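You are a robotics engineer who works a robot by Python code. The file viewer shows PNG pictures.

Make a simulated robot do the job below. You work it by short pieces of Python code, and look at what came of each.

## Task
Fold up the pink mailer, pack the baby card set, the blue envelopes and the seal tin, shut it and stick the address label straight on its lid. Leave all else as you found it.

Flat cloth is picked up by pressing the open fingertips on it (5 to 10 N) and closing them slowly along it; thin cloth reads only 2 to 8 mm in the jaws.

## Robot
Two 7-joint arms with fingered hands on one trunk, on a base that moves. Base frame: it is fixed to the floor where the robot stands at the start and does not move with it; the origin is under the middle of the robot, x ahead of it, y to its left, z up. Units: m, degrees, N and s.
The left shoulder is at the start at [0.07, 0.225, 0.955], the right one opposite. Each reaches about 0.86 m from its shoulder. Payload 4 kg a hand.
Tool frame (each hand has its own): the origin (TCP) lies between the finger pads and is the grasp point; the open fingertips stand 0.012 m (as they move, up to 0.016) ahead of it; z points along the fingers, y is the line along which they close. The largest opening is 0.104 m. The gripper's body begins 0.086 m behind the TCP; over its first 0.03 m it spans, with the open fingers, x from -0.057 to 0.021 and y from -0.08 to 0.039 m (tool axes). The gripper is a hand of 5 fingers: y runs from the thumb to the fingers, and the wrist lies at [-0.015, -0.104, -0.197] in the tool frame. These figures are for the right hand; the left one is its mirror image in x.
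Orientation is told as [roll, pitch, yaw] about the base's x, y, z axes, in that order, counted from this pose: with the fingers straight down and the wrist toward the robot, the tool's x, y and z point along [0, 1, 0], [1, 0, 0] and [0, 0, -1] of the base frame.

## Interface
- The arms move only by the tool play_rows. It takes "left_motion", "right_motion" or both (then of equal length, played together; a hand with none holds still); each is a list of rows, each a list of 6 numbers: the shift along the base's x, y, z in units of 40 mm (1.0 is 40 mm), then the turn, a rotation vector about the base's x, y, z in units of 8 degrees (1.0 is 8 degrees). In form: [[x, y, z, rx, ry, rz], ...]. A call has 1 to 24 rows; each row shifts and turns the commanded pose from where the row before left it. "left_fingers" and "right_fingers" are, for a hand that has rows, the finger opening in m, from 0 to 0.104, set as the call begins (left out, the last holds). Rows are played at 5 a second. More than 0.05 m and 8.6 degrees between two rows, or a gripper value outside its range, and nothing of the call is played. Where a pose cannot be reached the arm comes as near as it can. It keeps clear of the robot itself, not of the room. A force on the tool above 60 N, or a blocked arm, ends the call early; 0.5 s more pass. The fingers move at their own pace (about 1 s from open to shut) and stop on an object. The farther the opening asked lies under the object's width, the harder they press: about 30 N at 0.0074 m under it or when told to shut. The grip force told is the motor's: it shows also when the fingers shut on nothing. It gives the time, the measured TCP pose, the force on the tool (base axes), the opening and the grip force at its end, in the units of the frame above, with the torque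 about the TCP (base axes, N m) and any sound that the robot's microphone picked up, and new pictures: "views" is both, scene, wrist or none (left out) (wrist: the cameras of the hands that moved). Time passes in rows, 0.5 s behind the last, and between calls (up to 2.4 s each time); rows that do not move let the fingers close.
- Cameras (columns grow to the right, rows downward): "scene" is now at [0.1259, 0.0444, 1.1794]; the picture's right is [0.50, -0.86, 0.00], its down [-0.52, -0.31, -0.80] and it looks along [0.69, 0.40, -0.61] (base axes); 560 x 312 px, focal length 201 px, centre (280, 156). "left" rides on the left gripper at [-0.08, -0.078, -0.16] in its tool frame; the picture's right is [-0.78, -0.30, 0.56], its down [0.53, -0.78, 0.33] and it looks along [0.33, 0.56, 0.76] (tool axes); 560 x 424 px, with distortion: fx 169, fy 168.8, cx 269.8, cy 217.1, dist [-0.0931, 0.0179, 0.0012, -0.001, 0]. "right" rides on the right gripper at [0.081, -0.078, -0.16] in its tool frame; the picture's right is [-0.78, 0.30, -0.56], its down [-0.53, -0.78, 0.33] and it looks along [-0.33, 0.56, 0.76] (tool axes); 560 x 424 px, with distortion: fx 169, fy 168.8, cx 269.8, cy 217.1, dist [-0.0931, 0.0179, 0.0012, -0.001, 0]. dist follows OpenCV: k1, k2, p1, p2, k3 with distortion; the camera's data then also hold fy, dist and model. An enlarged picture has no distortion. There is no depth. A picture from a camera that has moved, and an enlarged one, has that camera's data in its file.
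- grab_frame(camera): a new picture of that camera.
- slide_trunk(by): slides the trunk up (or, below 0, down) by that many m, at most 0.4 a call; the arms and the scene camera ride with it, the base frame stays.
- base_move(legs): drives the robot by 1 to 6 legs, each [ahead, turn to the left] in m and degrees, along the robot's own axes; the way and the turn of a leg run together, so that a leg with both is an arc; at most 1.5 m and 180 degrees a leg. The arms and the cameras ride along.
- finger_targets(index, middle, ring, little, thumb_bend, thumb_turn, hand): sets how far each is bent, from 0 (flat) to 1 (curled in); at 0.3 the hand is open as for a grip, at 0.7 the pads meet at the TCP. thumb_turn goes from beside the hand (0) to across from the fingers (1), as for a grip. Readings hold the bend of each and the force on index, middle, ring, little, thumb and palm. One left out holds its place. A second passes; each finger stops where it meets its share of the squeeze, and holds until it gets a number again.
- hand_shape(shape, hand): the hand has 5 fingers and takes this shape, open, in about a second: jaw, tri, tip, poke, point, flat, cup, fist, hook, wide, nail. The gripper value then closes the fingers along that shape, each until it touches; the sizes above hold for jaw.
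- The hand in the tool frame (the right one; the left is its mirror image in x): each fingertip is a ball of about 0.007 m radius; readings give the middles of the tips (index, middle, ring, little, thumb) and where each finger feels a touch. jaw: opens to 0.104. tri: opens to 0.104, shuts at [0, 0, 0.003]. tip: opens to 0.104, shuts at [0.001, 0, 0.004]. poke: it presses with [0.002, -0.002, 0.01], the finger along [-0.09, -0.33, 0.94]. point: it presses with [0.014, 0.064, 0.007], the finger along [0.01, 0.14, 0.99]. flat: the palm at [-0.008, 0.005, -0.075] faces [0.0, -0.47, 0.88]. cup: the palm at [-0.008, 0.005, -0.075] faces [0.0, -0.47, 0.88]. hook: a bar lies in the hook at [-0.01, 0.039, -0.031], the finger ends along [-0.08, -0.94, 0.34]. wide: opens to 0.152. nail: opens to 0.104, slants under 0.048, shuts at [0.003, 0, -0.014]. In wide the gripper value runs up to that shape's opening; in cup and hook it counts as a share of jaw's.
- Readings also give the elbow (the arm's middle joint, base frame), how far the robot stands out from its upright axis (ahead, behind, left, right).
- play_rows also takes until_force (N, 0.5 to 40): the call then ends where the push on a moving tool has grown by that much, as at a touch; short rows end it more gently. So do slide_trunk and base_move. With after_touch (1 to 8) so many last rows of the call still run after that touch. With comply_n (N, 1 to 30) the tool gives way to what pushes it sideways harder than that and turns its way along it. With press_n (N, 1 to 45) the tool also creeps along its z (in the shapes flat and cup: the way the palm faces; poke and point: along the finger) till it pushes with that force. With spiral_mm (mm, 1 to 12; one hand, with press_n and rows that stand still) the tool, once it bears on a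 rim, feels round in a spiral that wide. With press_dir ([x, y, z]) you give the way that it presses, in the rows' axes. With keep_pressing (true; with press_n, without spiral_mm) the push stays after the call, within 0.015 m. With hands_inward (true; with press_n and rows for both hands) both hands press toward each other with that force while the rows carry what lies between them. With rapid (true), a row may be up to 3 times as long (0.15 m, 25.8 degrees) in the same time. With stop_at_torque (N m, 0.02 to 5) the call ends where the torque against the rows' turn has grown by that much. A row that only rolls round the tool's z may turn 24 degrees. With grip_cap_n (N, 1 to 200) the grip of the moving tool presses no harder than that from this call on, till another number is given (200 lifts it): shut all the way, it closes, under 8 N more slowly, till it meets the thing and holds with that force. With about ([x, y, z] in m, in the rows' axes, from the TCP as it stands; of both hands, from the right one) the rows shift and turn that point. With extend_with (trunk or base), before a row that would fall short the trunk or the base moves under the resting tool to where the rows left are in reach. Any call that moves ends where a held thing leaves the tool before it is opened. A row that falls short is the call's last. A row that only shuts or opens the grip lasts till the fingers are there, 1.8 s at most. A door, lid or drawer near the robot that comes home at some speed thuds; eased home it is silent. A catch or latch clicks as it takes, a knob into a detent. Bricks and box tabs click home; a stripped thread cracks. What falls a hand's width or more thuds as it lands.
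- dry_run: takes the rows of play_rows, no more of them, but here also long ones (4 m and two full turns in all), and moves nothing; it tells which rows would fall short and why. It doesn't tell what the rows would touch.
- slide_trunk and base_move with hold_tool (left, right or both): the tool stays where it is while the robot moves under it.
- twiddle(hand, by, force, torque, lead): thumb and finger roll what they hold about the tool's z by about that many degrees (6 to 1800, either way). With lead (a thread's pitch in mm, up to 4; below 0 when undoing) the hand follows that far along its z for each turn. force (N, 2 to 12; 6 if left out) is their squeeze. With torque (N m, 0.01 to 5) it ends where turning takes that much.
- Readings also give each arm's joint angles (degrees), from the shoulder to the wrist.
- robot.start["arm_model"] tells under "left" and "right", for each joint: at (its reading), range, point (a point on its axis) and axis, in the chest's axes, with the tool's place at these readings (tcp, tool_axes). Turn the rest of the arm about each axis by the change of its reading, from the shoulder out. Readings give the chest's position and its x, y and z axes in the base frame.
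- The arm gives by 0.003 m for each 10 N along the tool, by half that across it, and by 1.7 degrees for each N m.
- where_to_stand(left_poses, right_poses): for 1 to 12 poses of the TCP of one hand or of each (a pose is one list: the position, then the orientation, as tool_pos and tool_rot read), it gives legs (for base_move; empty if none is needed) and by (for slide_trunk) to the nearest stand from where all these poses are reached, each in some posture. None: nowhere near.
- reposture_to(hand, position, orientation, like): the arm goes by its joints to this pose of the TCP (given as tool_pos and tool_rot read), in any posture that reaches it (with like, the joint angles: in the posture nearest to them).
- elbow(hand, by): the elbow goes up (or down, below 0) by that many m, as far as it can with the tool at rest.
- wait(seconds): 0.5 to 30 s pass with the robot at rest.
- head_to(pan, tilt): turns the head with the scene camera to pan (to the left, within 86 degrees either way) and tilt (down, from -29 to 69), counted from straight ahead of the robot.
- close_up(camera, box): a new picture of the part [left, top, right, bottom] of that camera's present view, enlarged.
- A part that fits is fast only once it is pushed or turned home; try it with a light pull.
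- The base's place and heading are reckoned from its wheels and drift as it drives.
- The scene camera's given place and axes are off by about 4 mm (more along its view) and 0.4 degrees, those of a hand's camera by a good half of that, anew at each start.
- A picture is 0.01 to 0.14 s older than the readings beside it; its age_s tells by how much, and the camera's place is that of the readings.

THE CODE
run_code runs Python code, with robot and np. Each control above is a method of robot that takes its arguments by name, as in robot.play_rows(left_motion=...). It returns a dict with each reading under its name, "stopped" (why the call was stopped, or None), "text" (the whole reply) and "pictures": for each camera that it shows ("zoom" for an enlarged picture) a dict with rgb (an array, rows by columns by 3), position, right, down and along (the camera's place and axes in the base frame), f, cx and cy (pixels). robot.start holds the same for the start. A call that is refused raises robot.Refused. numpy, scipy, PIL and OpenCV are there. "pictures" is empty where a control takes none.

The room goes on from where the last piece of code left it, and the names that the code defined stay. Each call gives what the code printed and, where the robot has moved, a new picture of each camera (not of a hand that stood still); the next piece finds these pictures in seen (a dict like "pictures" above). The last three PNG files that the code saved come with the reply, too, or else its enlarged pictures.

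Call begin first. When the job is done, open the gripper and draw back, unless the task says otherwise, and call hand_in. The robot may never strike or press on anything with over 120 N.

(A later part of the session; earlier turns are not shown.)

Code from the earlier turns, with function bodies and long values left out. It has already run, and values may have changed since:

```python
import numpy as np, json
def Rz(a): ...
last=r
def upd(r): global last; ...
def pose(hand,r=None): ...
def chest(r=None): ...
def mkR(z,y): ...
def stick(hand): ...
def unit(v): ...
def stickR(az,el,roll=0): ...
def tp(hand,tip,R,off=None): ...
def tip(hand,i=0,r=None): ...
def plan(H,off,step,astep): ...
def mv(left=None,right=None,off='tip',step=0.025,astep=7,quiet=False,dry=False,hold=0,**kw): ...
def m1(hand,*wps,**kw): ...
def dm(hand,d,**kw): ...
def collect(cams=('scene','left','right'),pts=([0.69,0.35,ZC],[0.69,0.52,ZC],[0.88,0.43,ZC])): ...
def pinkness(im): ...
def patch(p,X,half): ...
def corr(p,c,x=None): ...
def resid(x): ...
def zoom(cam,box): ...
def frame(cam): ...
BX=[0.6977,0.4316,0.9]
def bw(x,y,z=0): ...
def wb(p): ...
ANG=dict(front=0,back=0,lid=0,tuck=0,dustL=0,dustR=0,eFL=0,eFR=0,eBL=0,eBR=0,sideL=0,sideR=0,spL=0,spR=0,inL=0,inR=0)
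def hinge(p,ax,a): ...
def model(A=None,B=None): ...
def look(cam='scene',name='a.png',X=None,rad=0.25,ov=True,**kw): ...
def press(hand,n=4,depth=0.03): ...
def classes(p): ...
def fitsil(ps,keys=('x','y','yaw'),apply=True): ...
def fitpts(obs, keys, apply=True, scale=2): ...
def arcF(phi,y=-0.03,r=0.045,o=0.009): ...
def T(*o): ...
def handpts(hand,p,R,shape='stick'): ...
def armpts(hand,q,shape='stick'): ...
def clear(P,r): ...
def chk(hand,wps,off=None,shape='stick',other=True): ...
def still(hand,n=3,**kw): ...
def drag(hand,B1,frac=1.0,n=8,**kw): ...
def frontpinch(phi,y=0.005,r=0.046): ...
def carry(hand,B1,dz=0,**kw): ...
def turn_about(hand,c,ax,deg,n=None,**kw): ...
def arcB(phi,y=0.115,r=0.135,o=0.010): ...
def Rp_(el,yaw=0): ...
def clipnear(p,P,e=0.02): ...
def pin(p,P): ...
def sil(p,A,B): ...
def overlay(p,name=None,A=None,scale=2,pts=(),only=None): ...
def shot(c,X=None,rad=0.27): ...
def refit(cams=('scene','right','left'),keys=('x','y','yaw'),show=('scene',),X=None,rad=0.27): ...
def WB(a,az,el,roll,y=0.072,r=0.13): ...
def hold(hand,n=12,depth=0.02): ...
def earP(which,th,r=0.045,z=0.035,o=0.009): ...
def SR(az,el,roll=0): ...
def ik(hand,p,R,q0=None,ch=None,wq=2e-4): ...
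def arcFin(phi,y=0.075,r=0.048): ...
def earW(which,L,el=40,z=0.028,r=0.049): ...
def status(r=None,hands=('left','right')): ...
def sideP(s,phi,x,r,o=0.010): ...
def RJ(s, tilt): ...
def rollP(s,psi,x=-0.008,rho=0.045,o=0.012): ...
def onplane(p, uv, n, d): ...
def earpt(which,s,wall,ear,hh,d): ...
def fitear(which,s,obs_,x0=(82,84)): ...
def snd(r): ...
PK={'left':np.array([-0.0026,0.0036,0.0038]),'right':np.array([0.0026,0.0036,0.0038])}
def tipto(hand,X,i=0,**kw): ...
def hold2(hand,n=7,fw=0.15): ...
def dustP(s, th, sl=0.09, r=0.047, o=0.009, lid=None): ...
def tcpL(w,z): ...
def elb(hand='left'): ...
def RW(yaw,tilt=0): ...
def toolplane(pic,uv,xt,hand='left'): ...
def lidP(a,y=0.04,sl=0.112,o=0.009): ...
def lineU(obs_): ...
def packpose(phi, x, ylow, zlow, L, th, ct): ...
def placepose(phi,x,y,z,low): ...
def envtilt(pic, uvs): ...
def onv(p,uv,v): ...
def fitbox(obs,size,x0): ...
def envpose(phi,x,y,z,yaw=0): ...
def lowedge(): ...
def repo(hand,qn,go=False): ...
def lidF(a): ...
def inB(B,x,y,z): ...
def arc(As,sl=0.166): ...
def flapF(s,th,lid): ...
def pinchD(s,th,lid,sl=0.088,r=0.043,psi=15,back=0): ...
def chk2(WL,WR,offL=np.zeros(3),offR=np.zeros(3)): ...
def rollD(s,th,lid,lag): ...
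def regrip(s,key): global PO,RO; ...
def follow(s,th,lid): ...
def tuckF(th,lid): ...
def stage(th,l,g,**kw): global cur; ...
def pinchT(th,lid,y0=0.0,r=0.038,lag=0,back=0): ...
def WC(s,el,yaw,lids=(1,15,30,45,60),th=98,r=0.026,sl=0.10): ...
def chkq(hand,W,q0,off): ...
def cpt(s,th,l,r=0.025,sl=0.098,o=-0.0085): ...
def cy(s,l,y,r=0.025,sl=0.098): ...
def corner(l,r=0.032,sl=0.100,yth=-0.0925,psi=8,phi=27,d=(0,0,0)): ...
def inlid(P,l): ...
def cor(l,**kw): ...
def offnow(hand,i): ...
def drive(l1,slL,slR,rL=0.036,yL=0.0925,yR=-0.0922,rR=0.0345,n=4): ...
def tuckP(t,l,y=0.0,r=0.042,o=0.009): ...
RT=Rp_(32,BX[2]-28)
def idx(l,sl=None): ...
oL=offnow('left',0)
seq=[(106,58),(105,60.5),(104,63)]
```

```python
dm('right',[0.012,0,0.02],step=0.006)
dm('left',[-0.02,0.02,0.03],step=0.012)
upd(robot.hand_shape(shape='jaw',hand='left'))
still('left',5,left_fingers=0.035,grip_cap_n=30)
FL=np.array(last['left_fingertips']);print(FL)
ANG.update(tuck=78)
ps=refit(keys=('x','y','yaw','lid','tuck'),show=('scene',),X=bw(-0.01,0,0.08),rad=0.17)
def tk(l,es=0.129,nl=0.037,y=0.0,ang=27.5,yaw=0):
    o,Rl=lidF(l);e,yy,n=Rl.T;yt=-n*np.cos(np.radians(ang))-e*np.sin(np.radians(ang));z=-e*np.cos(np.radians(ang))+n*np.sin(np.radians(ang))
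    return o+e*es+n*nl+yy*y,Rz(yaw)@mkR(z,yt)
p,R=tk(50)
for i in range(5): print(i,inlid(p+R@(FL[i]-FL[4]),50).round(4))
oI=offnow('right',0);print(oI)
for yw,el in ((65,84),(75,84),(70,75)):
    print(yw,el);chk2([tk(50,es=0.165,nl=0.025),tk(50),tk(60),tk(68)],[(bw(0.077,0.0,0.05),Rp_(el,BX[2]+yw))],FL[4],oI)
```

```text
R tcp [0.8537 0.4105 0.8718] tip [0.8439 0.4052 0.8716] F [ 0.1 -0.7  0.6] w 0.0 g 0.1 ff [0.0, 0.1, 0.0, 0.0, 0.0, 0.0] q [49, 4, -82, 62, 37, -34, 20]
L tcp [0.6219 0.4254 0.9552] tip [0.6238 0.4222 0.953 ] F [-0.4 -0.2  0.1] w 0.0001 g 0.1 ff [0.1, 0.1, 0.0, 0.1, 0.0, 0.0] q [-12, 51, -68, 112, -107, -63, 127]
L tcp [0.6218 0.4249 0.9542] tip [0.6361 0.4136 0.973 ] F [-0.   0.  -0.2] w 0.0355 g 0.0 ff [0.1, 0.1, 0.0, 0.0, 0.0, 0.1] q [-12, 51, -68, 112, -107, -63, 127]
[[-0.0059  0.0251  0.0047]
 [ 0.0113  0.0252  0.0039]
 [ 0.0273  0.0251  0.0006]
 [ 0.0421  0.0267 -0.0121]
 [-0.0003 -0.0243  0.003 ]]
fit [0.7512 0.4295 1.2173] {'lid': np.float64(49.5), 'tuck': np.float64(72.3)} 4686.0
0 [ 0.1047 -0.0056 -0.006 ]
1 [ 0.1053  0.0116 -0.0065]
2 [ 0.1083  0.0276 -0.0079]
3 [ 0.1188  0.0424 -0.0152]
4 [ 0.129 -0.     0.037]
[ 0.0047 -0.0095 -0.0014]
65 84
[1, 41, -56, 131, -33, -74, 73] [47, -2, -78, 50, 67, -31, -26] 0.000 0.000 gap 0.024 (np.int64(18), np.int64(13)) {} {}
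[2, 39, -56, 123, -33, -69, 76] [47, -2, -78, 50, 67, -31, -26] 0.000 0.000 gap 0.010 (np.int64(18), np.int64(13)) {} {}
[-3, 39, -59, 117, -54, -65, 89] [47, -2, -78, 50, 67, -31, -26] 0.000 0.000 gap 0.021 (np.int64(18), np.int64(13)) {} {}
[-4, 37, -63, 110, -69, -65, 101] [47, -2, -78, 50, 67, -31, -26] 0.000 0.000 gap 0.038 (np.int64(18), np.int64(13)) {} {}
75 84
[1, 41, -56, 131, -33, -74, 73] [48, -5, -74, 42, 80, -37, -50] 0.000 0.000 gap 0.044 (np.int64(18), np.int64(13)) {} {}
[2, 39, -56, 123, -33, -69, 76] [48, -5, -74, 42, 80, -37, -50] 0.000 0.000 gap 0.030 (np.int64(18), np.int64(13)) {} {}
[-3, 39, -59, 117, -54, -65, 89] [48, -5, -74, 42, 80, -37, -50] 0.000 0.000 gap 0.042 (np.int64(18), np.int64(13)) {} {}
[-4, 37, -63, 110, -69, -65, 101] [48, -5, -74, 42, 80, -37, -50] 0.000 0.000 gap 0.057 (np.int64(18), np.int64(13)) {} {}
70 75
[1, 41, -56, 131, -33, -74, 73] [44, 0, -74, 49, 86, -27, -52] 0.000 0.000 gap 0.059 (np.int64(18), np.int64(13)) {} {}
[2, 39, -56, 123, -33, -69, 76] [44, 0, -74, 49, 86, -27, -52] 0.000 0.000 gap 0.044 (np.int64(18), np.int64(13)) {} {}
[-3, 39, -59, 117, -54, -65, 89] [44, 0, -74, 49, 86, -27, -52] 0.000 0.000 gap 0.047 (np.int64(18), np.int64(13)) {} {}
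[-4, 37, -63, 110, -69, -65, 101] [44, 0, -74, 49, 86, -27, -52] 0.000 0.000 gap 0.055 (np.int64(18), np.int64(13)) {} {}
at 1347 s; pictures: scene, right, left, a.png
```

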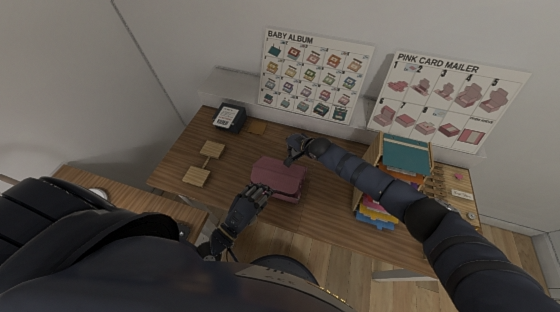

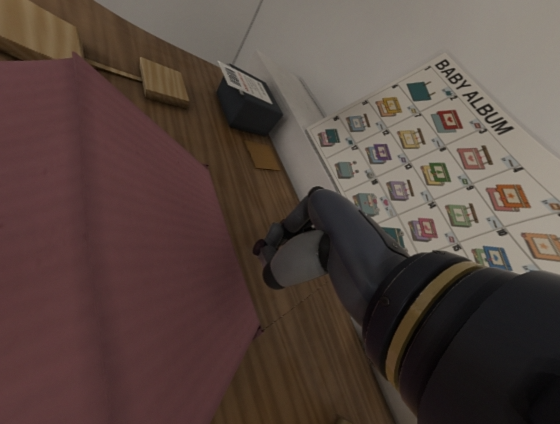

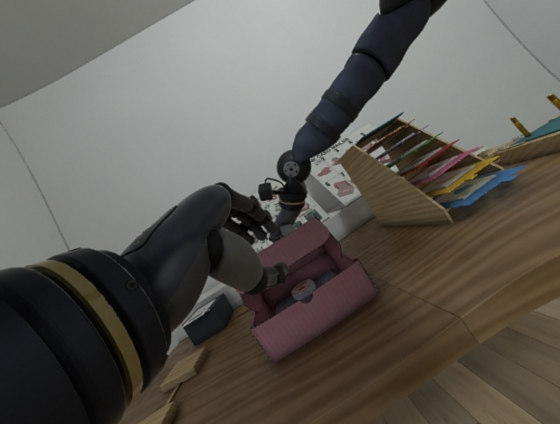

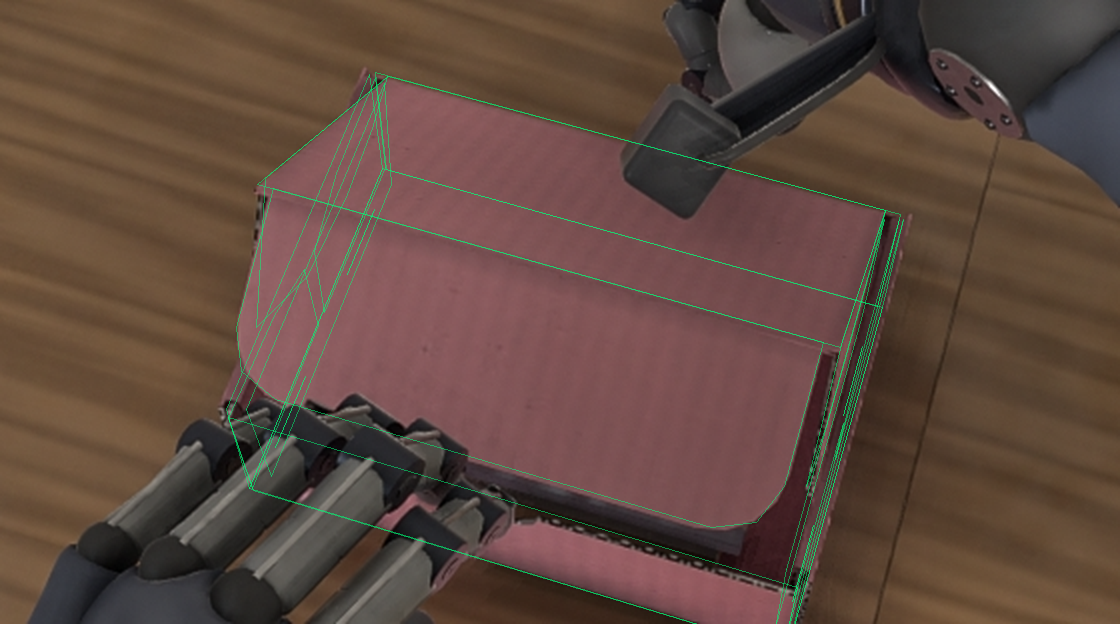

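```python
RB=Rp_(73,BX[2]+68)
m1('right',(bw(0.100,-0.015,0.085),RB),(bw(0.092,-0.005,0.05),RB),off=oI,step=0.012,astep=5)
m1('right',(bw(0.0775,-0.005,0.05),RB),off=oI,step=0.003)
print(elb('right'))
l0=ANG['lid']
m1('left',tk(l0,es=0.19,nl=0.005),tk(l0,es=0.160,nl=0.028),off=FL[4],step=0.012,astep=5)
ps=refit(keys=('x','y','yaw','lid','tuck'),show=('scene','right','left'),X=bw(-0.01,0,0.08),rad=0.17)
print(wb(tip('right')),inlid(tip('left',4),ANG['lid']),inlid(tip('left',0),ANG['lid']))
```

```text
R tcp [0.8528 0.4328 0.8547] tip [0.845  0.4256 0.8532] F [-0.5  0.2  0.8] w 0.0 g 0.2 ff [0.0, 0.0, 0.1, 0.0, 0.0, 0.0] q [48, 1, -81, 47, 99, -22, -58]
R tcp [0.8369 0.4327 0.8515] tip [0.8303 0.4256 0.8488] F [0.4 0.6 0.4] w 0.0 g 0.1 ff [0.0, 0.0, 0.1, 0.0, 0.5, 0.1] q [48, 3, -84, 52, 96, -20, -52]
[0.61  0.068 1.14 ]
L tcp [0.7014 0.4288 0.9637] tip [0.7266 0.4234 0.9683] F [ 0.1  0.5 -0.5] w 0.0355 g 0.0 ff [0.0, 0.0, 0.0, 0.1, 0.1, 0.0] q [-1, 39, -53, 130, -32, -73, 71]
fit [ 0.7408  0.4294 -0.5601] {'lid': np.float64(50.0), 'tuck': np.float64(74.2)} 9226.0
[0.0934 0.007  0.0471] [ 0.1529 -0.002   0.0192] [ 0.1281 -0.0061 -0.0237]
at 1354 s; pictures: scene, right, left, a.png, b.png, c.png
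```

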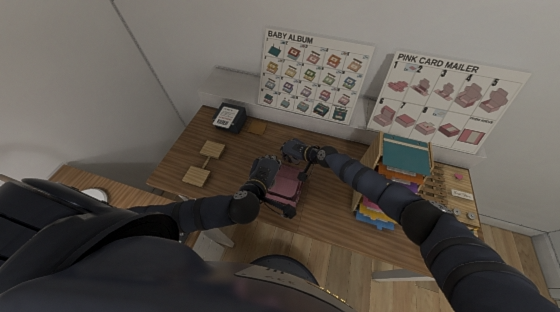

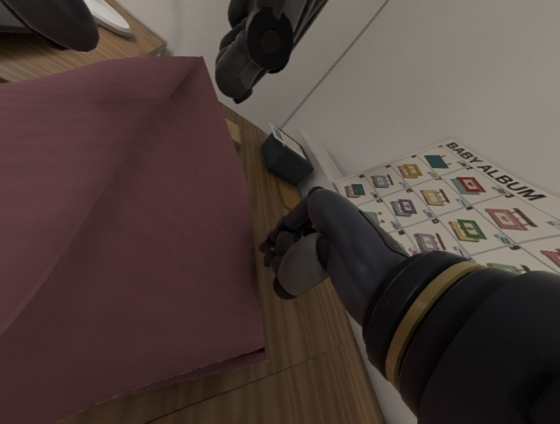

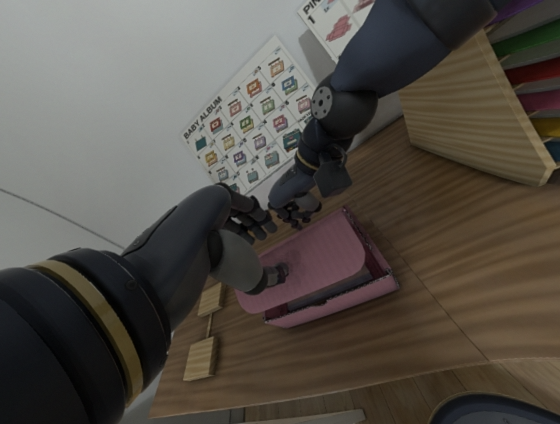

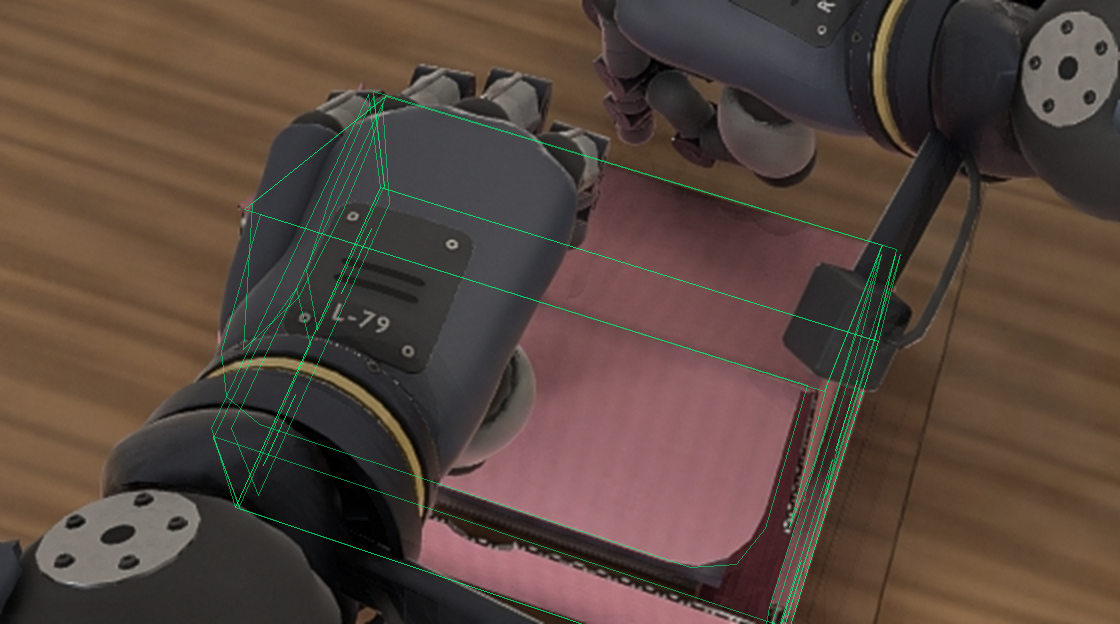

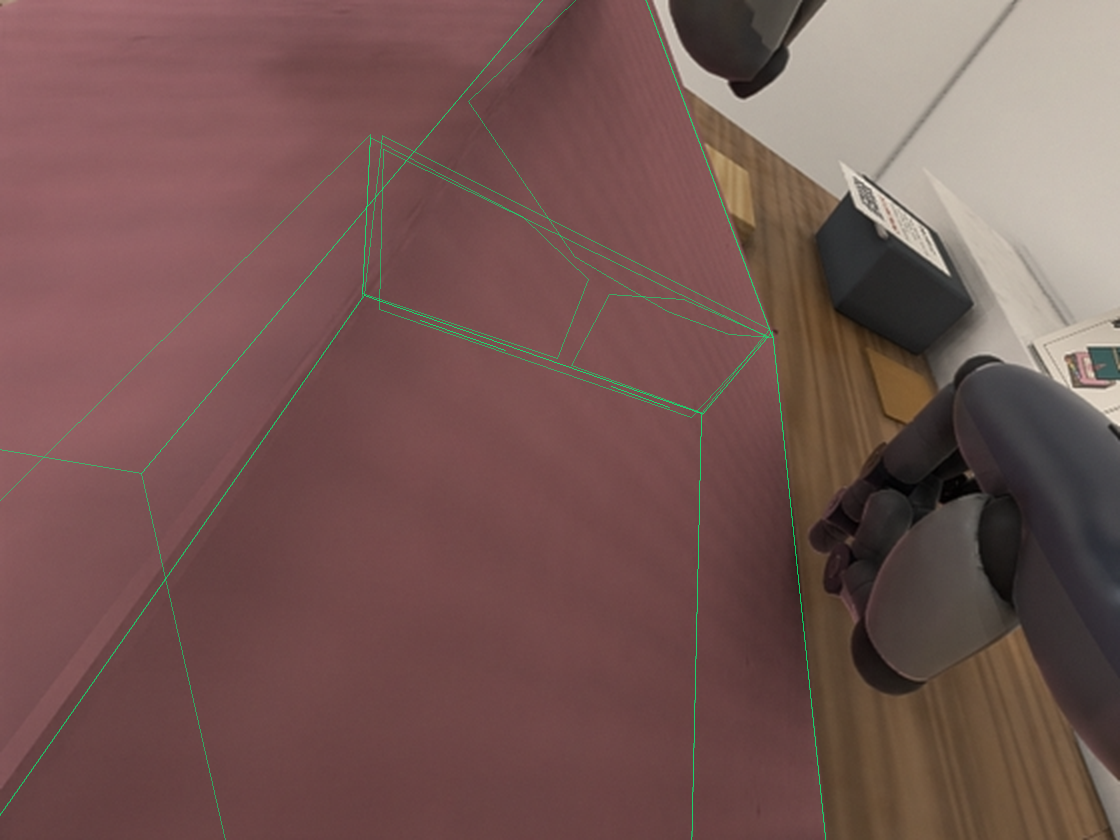

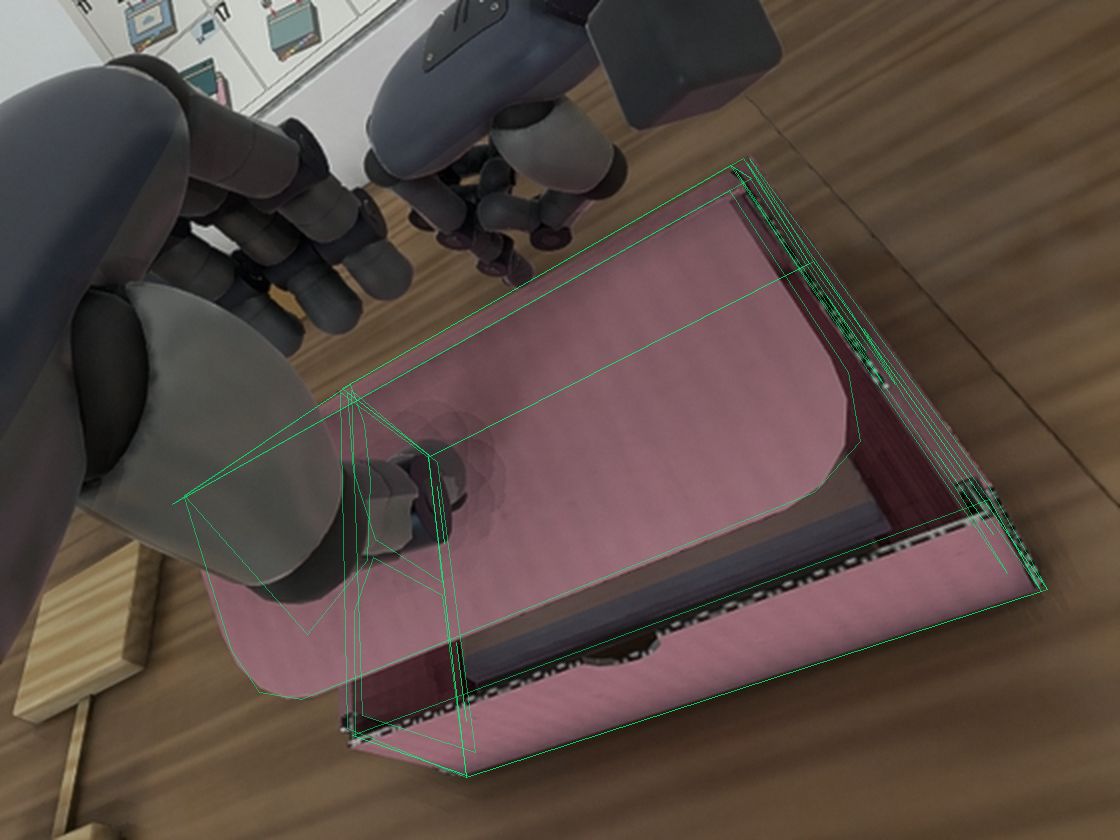

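```python
p,R=pose('right');print(last.get('right_touch'))
KN=np.array([0.0201,-0.0213,-0.021]);print('knuckle',wb(p+R@KN),'cam',wb(p+R@np.array([0.081,-0.078,-0.16])))
chk2([tk(50),tk(60)],[(p+np.array([0,0.015,-0.015]),R)],FL[4],np.zeros(3))
print(inlid(p+R@np.array([0.081,-0.078,-0.16]),50))
look('right','a.png',X=p+R@KN,rad=0.07,ov=False)
```

```text
None
knuckle [ 0.0681 -0.0133  0.0637] cam [-0.0223 -0.0812  0.1797]
[-1, 40, -54, 125, -34, -67, 74] [46, -2, -81, 44, 101, -21, -61] 0.000 0.000 gap 0.045 (np.int64(18), np.int64(13)) {} {}
[-6, 39, -57, 118, -55, -62, 88] [46, -2, -81, 44, 101, -21, -61] 0.000 0.000 gap 0.044 (np.int64(18), np.int64(13)) {} {}
[ 0.1427 -0.0812 -0.028 ]
at 1354 s; pictures: a.png
```

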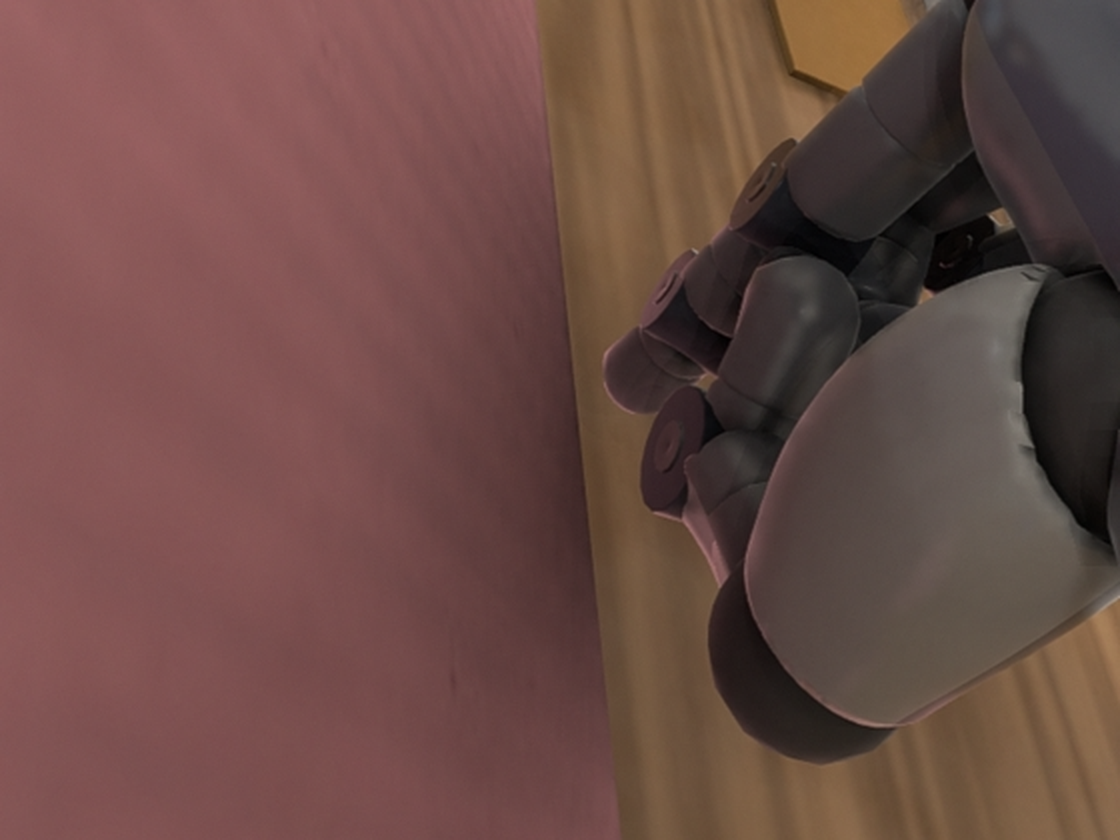

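```python
def tq(t,l,r=0.036,o=0.009,y=-0.008):
    c,s_=np.cos(np.radians(t)),np.sin(np.radians(t));return tk(l,es=0.129+r*c+o*s_,nl=r*s_-o*c,y=y)
W=[tq(72,50,r=0.035,o=0.014),tq(73,50),tq(83,51),tq(92,52.5),tq(99,54.5),tq(103,57)]
r=m1('left',*W,off=FL[4],step=0.004,astep=4);status(hands=['right'])
ANG.update(tuck=100,lid=57)
ps=refit(keys=('x','y','yaw','lid','tuck'),show=('scene','right','left'),X=bw(-0.02,0,0.08),rad=0.17)
print(inlid(tip('left',4),ANG['lid']),inlid(tip('left',0),ANG['lid']),wb(tuckP(ANG['tuck'],ANG['lid'],r=0.059,o=0)))
```

```text
L tcp [0.697  0.4229 0.9237] tip [0.7213 0.4167 0.9315] F [-1.4  0.6 -0.2] w 0.0357 g 0.0 ff [0.0, 0.3, 0.1, 0.1, 1.0, 0.0] q [-5, 38, -56, 121, -49, -63, 83]
R tcp [0.8367 0.4331 0.8517] tip [0.834  0.4354 0.8488] F [-0.1 -0.5  0.1] w 0.0 g 0.1 ff [0.0, 0.1, 0.1, 0.0, 0.0, 0.0] q [48, 3, -85, 52, 98, -20, -52]
fit [ 0.7409  0.4301 -0.481 ] {'lid': np.float64(57.0), 'tuck': np.float64(100.0)} 10625.0
[ 0.1334 -0.0075  0.0393] [ 0.1081 -0.0136 -0.0055] [-0.0639 -0.      0.0831]
at 1358 s; pictures: scene, left, a.png, b.png, c.png
```

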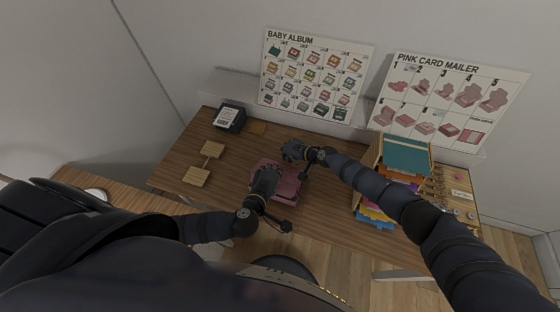

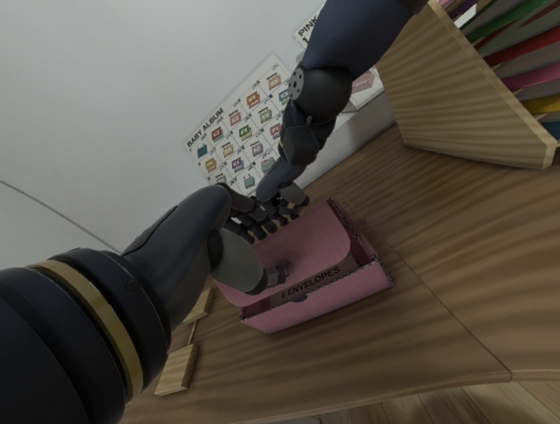

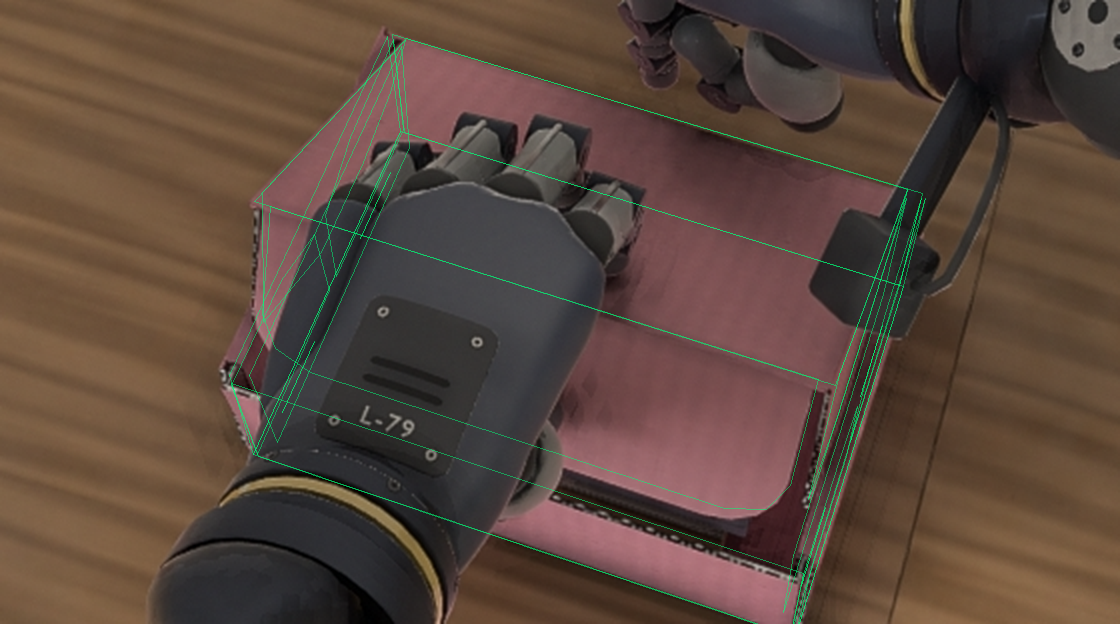

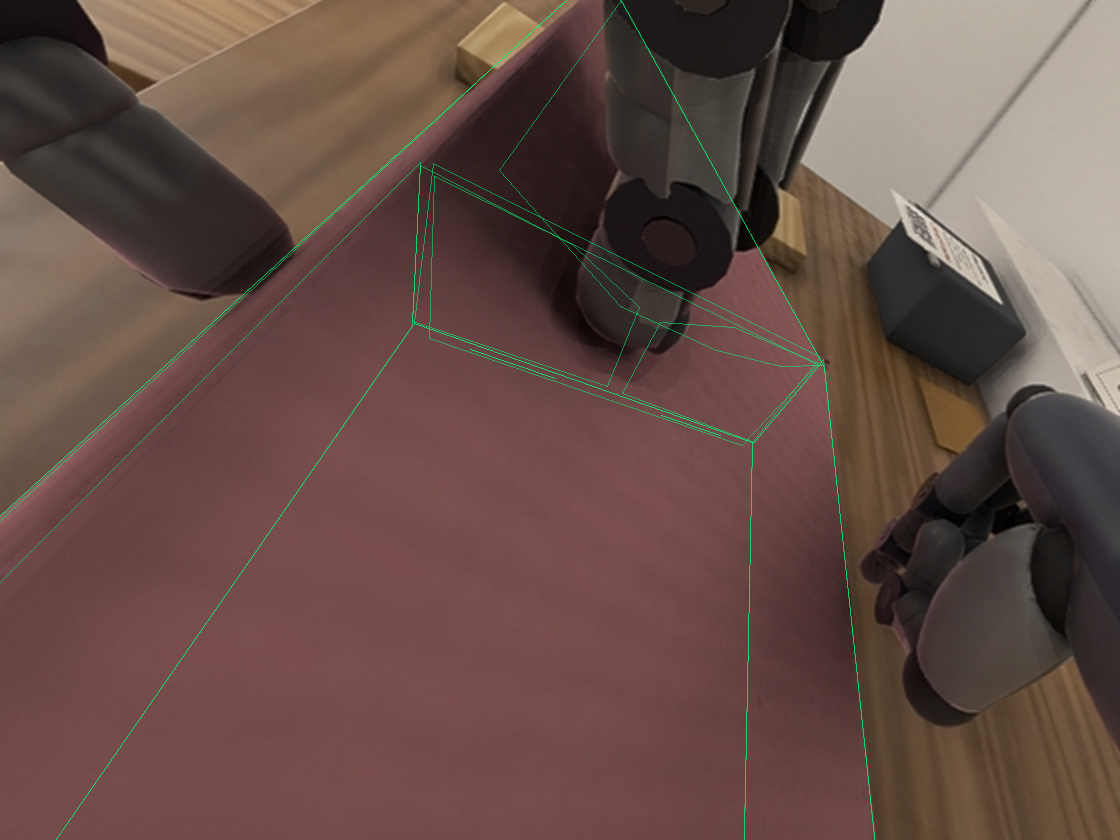

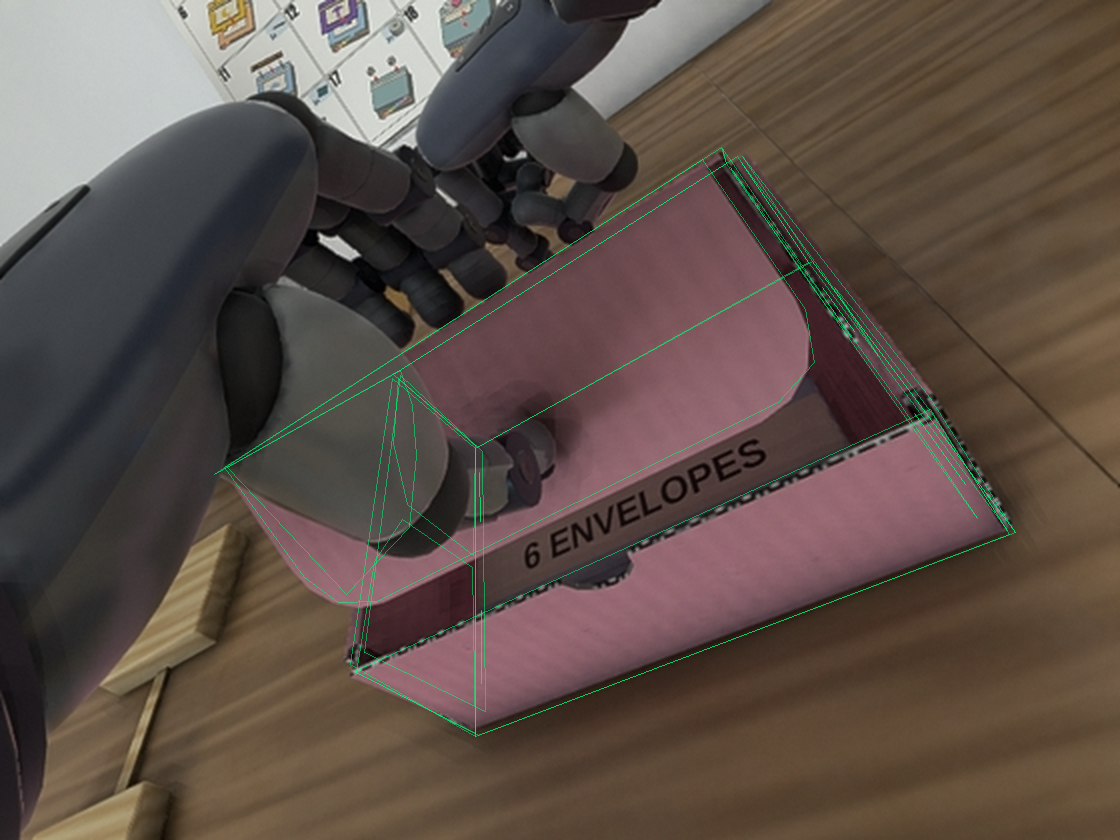

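```python
r=m1('left',tq(107,58.5),tq(109.5,61),off=FL[4],step=0.003,astep=4);status(hands=['right'])
ANG.update(tuck=103,lid=61)
ps=refit(keys=('x','y','yaw','lid','tuck'),show=('scene','left'),X=bw(-0.04,-0.02,0.08),rad=0.13)
print(inlid(tip('left',4),ANG['lid']),inlid(tip('left',0),ANG['lid']),wb(tuckP(ANG['tuck'],ANG['lid'],r=0.059,o=0)))
```

```text
L tcp [0.7017 0.4216 0.9118] tip [0.7253 0.4155 0.9214] F [-1.1  0.5  0.9] w 0.0356 g 0.1 ff [0.3, 0.5, 0.0, 0.1, 1.4, 0.0] q [-6, 37, -57, 116, -58, -61, 89]
R tcp [0.8367 0.4331 0.8516] tip [0.834  0.4354 0.8487] F [-0.2 -0.2 -1. ] w 0.0 g 0.1 ff [0.0, 0.0, 0.0, 0.0, 0.0, 0.0] q [48, 3, -85, 52, 97, -20, -52]
fit [ 0.7487  0.4299 -0.1173] {'lid': np.float64(62.5), 'tuck': np.float64(101.2)} 10565.0
[ 0.1313 -0.008   0.0376] [ 0.1056 -0.0145 -0.0052] [-0.0639 -0.      0.07  ]
at 1359 s; pictures: scene, left, a.png, b.png
```

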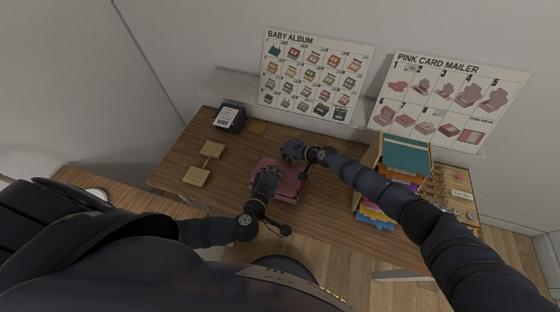

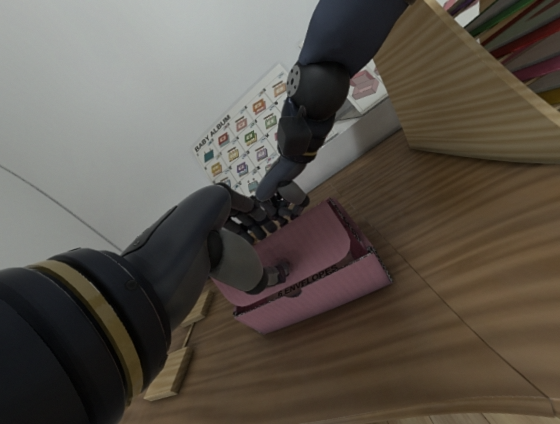

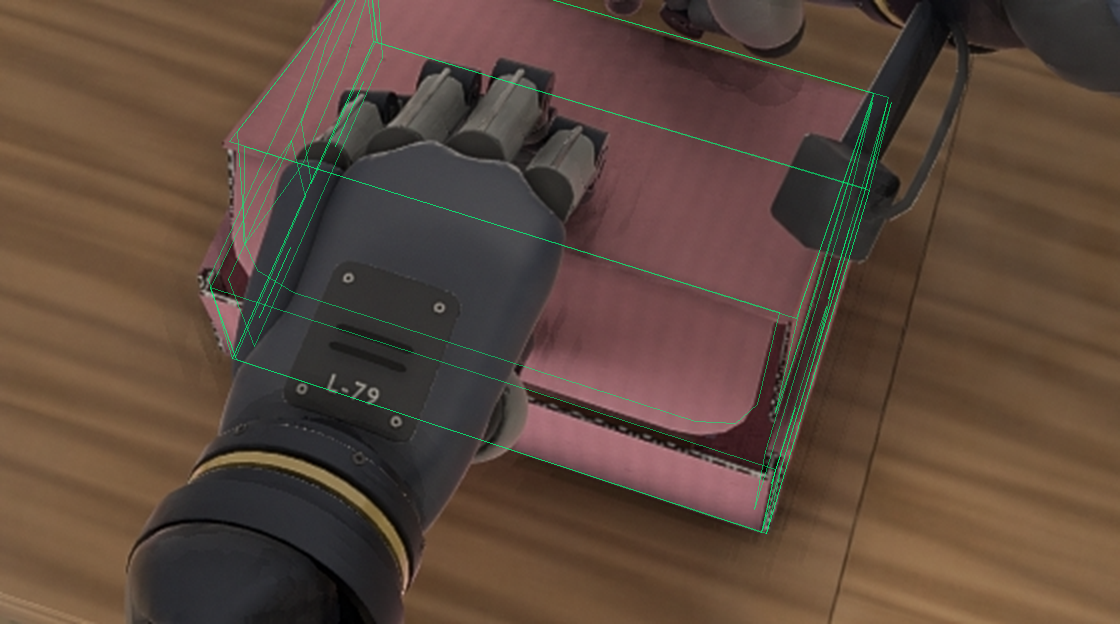

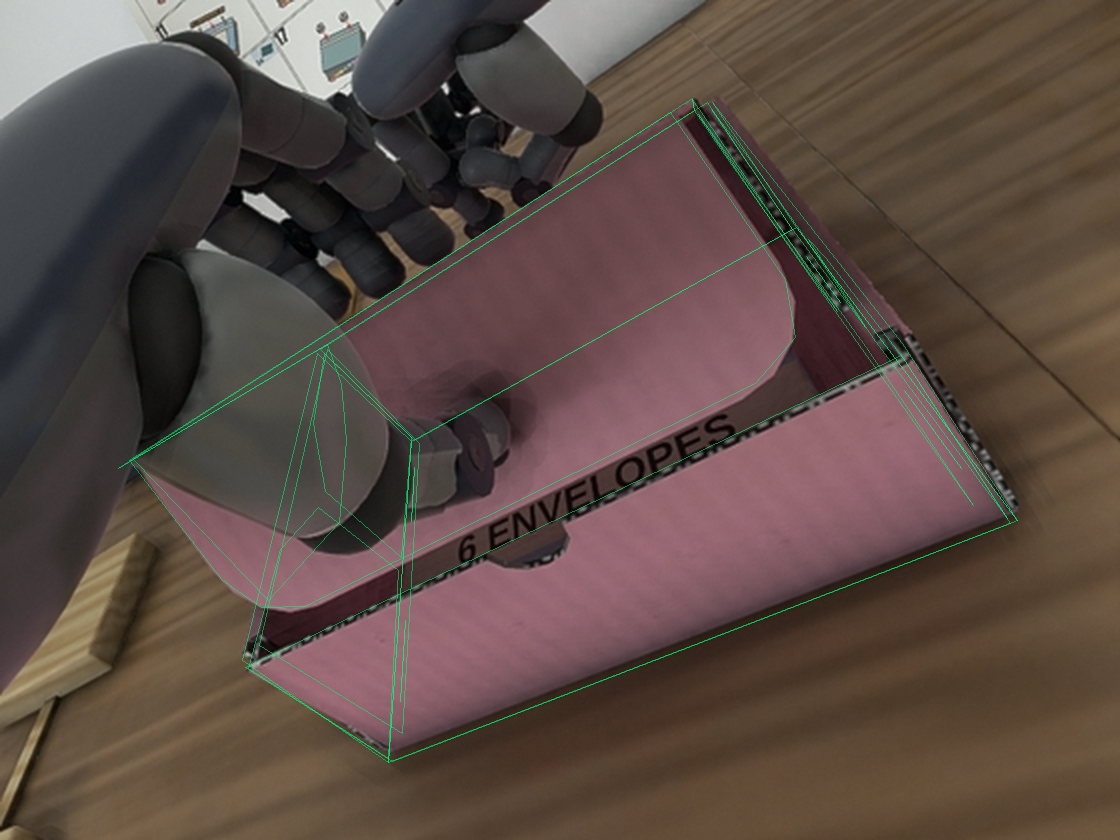

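```python
pr,Rr=pose('right')
r=mv(left=[tq(106,62.5)],right=[(pr+np.array([-0.004,0,-0.003]),Rr)],off={'left':FL[4],'right':np.zeros(3)},step=0.002,astep=4)
ps=refit(keys=('x','y','yaw','lid','tuck'),show=('scene','left'),X=bw(-0.04,-0.02,0.08),rad=0.13)
print(inlid(tip('left',4),ANG['lid']),inlid(tip('left',0),ANG['lid']),wb(tuckP(ANG['tuck'],ANG['lid'],r=0.059,o=0)))
```

```text
L tcp [0.7039 0.4221 0.9105] tip [0.7257 0.4164 0.9207] F [-2.2 -0.1  0.3] w 0.0346 g 0.1 ff [0.2, 0.2, 0.0, 0.1, 1.6, 0.0] q [-6, 37, -58, 115, -60, -62, 91]
R tcp [0.834  0.4314 0.85  ] tip [0.8312 0.4337 0.8471] F [2.9 0.8 3.2] w 0.0 g 0.0 ff [0.1, 0.1, 0.0, 0.1, 3.5, 0.1] q [48, 3, -85, 52, 97, -19, -51]
fit [0.7498 0.4305 0.5856] {'lid': np.float64(62.7), 'tuck': np.float64(102.8)} 12568.0
[ 0.1294 -0.0075  0.0382] [ 0.1062 -0.0138 -0.0045] [-0.0622  0.      0.0692]
at 1360 s; pictures: scene, a.png, b.png
```

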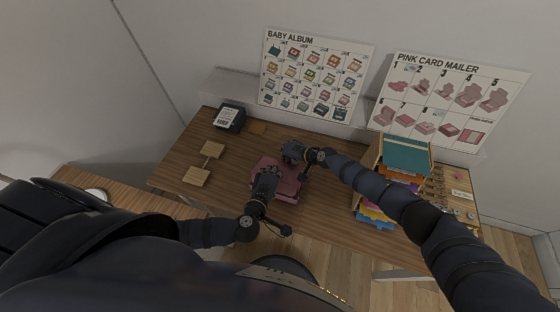

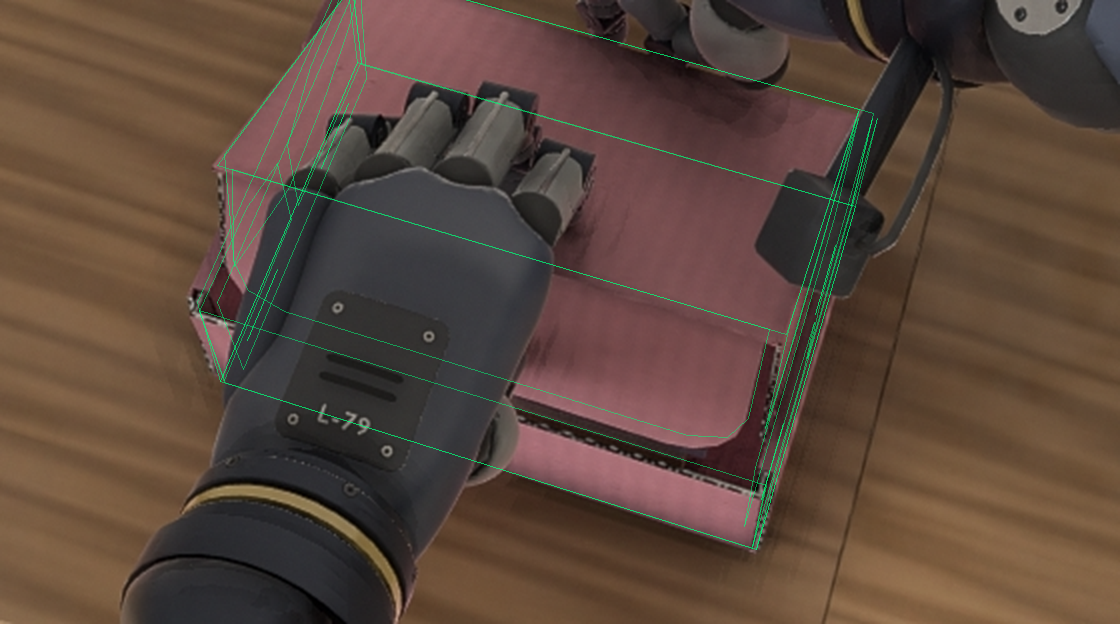

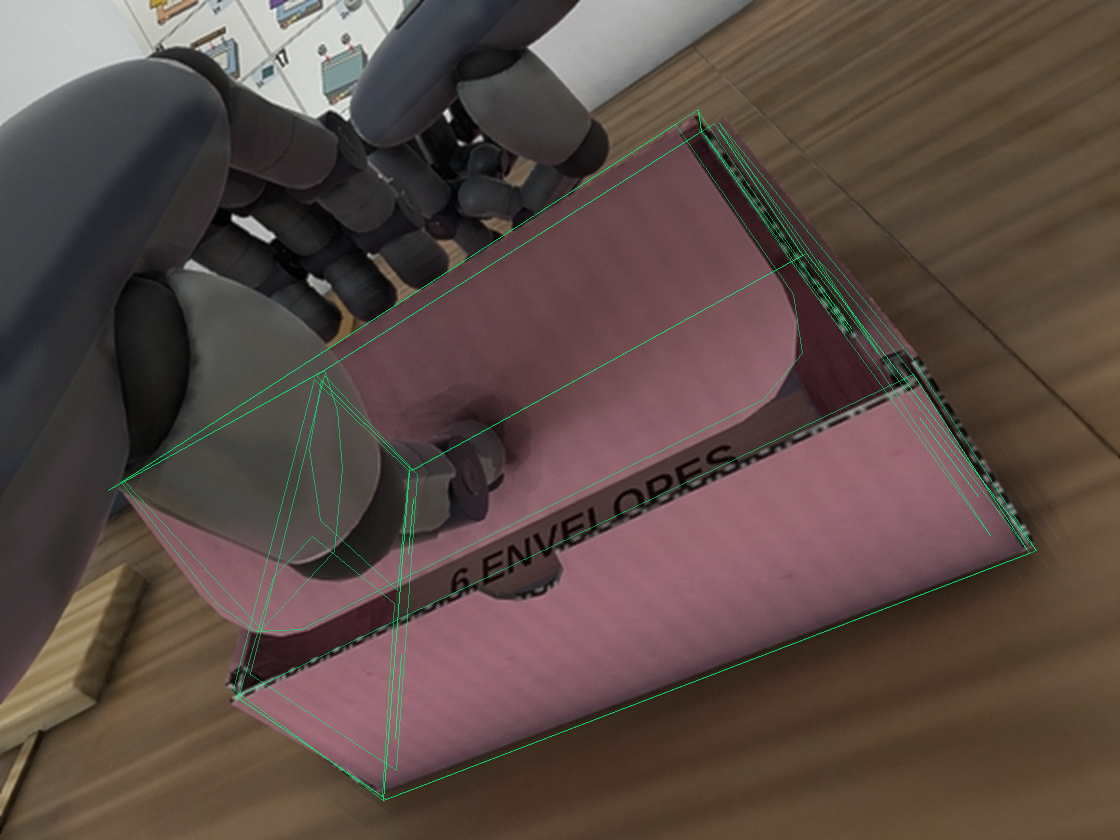

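```python
r=m1('left',tq(106,65,r=0.035),tq(104,69,r=0.033),off=FL[4],step=0.003,astep=4);status(hands=['right'])
ANG.update(tuck=101,lid=69)
ps=refit(keys=('x','y','yaw','lid','tuck'),show=('scene','left'),X=bw(-0.04,-0.02,0.08),rad=0.13)
print(inlid(tip('left',4),ANG['lid']),inlid(tip('left',0),ANG['lid']),wb(tuckP(ANG['tuck'],ANG['lid'],r=0.059,o=0)))
```

```text
L tcp [0.7012 0.4234 0.9021] tip [0.7216 0.4178 0.9149] F [-0.2  0.6  0.8] w 0.0343 g 0.0 ff [0.3, 0.3, 0.0, 0.0, 1.2, 0.1] q [-7, 35, -59, 109, -73, -62, 101]
R tcp [0.8341 0.4319 0.8502] tip [0.8314 0.4342 0.8473] F [2.8 0.1 2. ] w 0.0 g 0.0 ff [0.0, 0.1, 0.1, 0.1, 3.8, 0.1] q [48, 3, -85, 52, 97, -19, -51]
fit [ 0.748   0.4315 -0.0007] {'lid': np.float64(67.2), 'tuck': np.float64(104.2)} 10262.0
[ 0.1261 -0.007   0.0364] [ 0.105  -0.0136 -0.0066] [-0.0608 -0.      0.0588]
at 1362 s; pictures: scene, left, a.png, b.png
```

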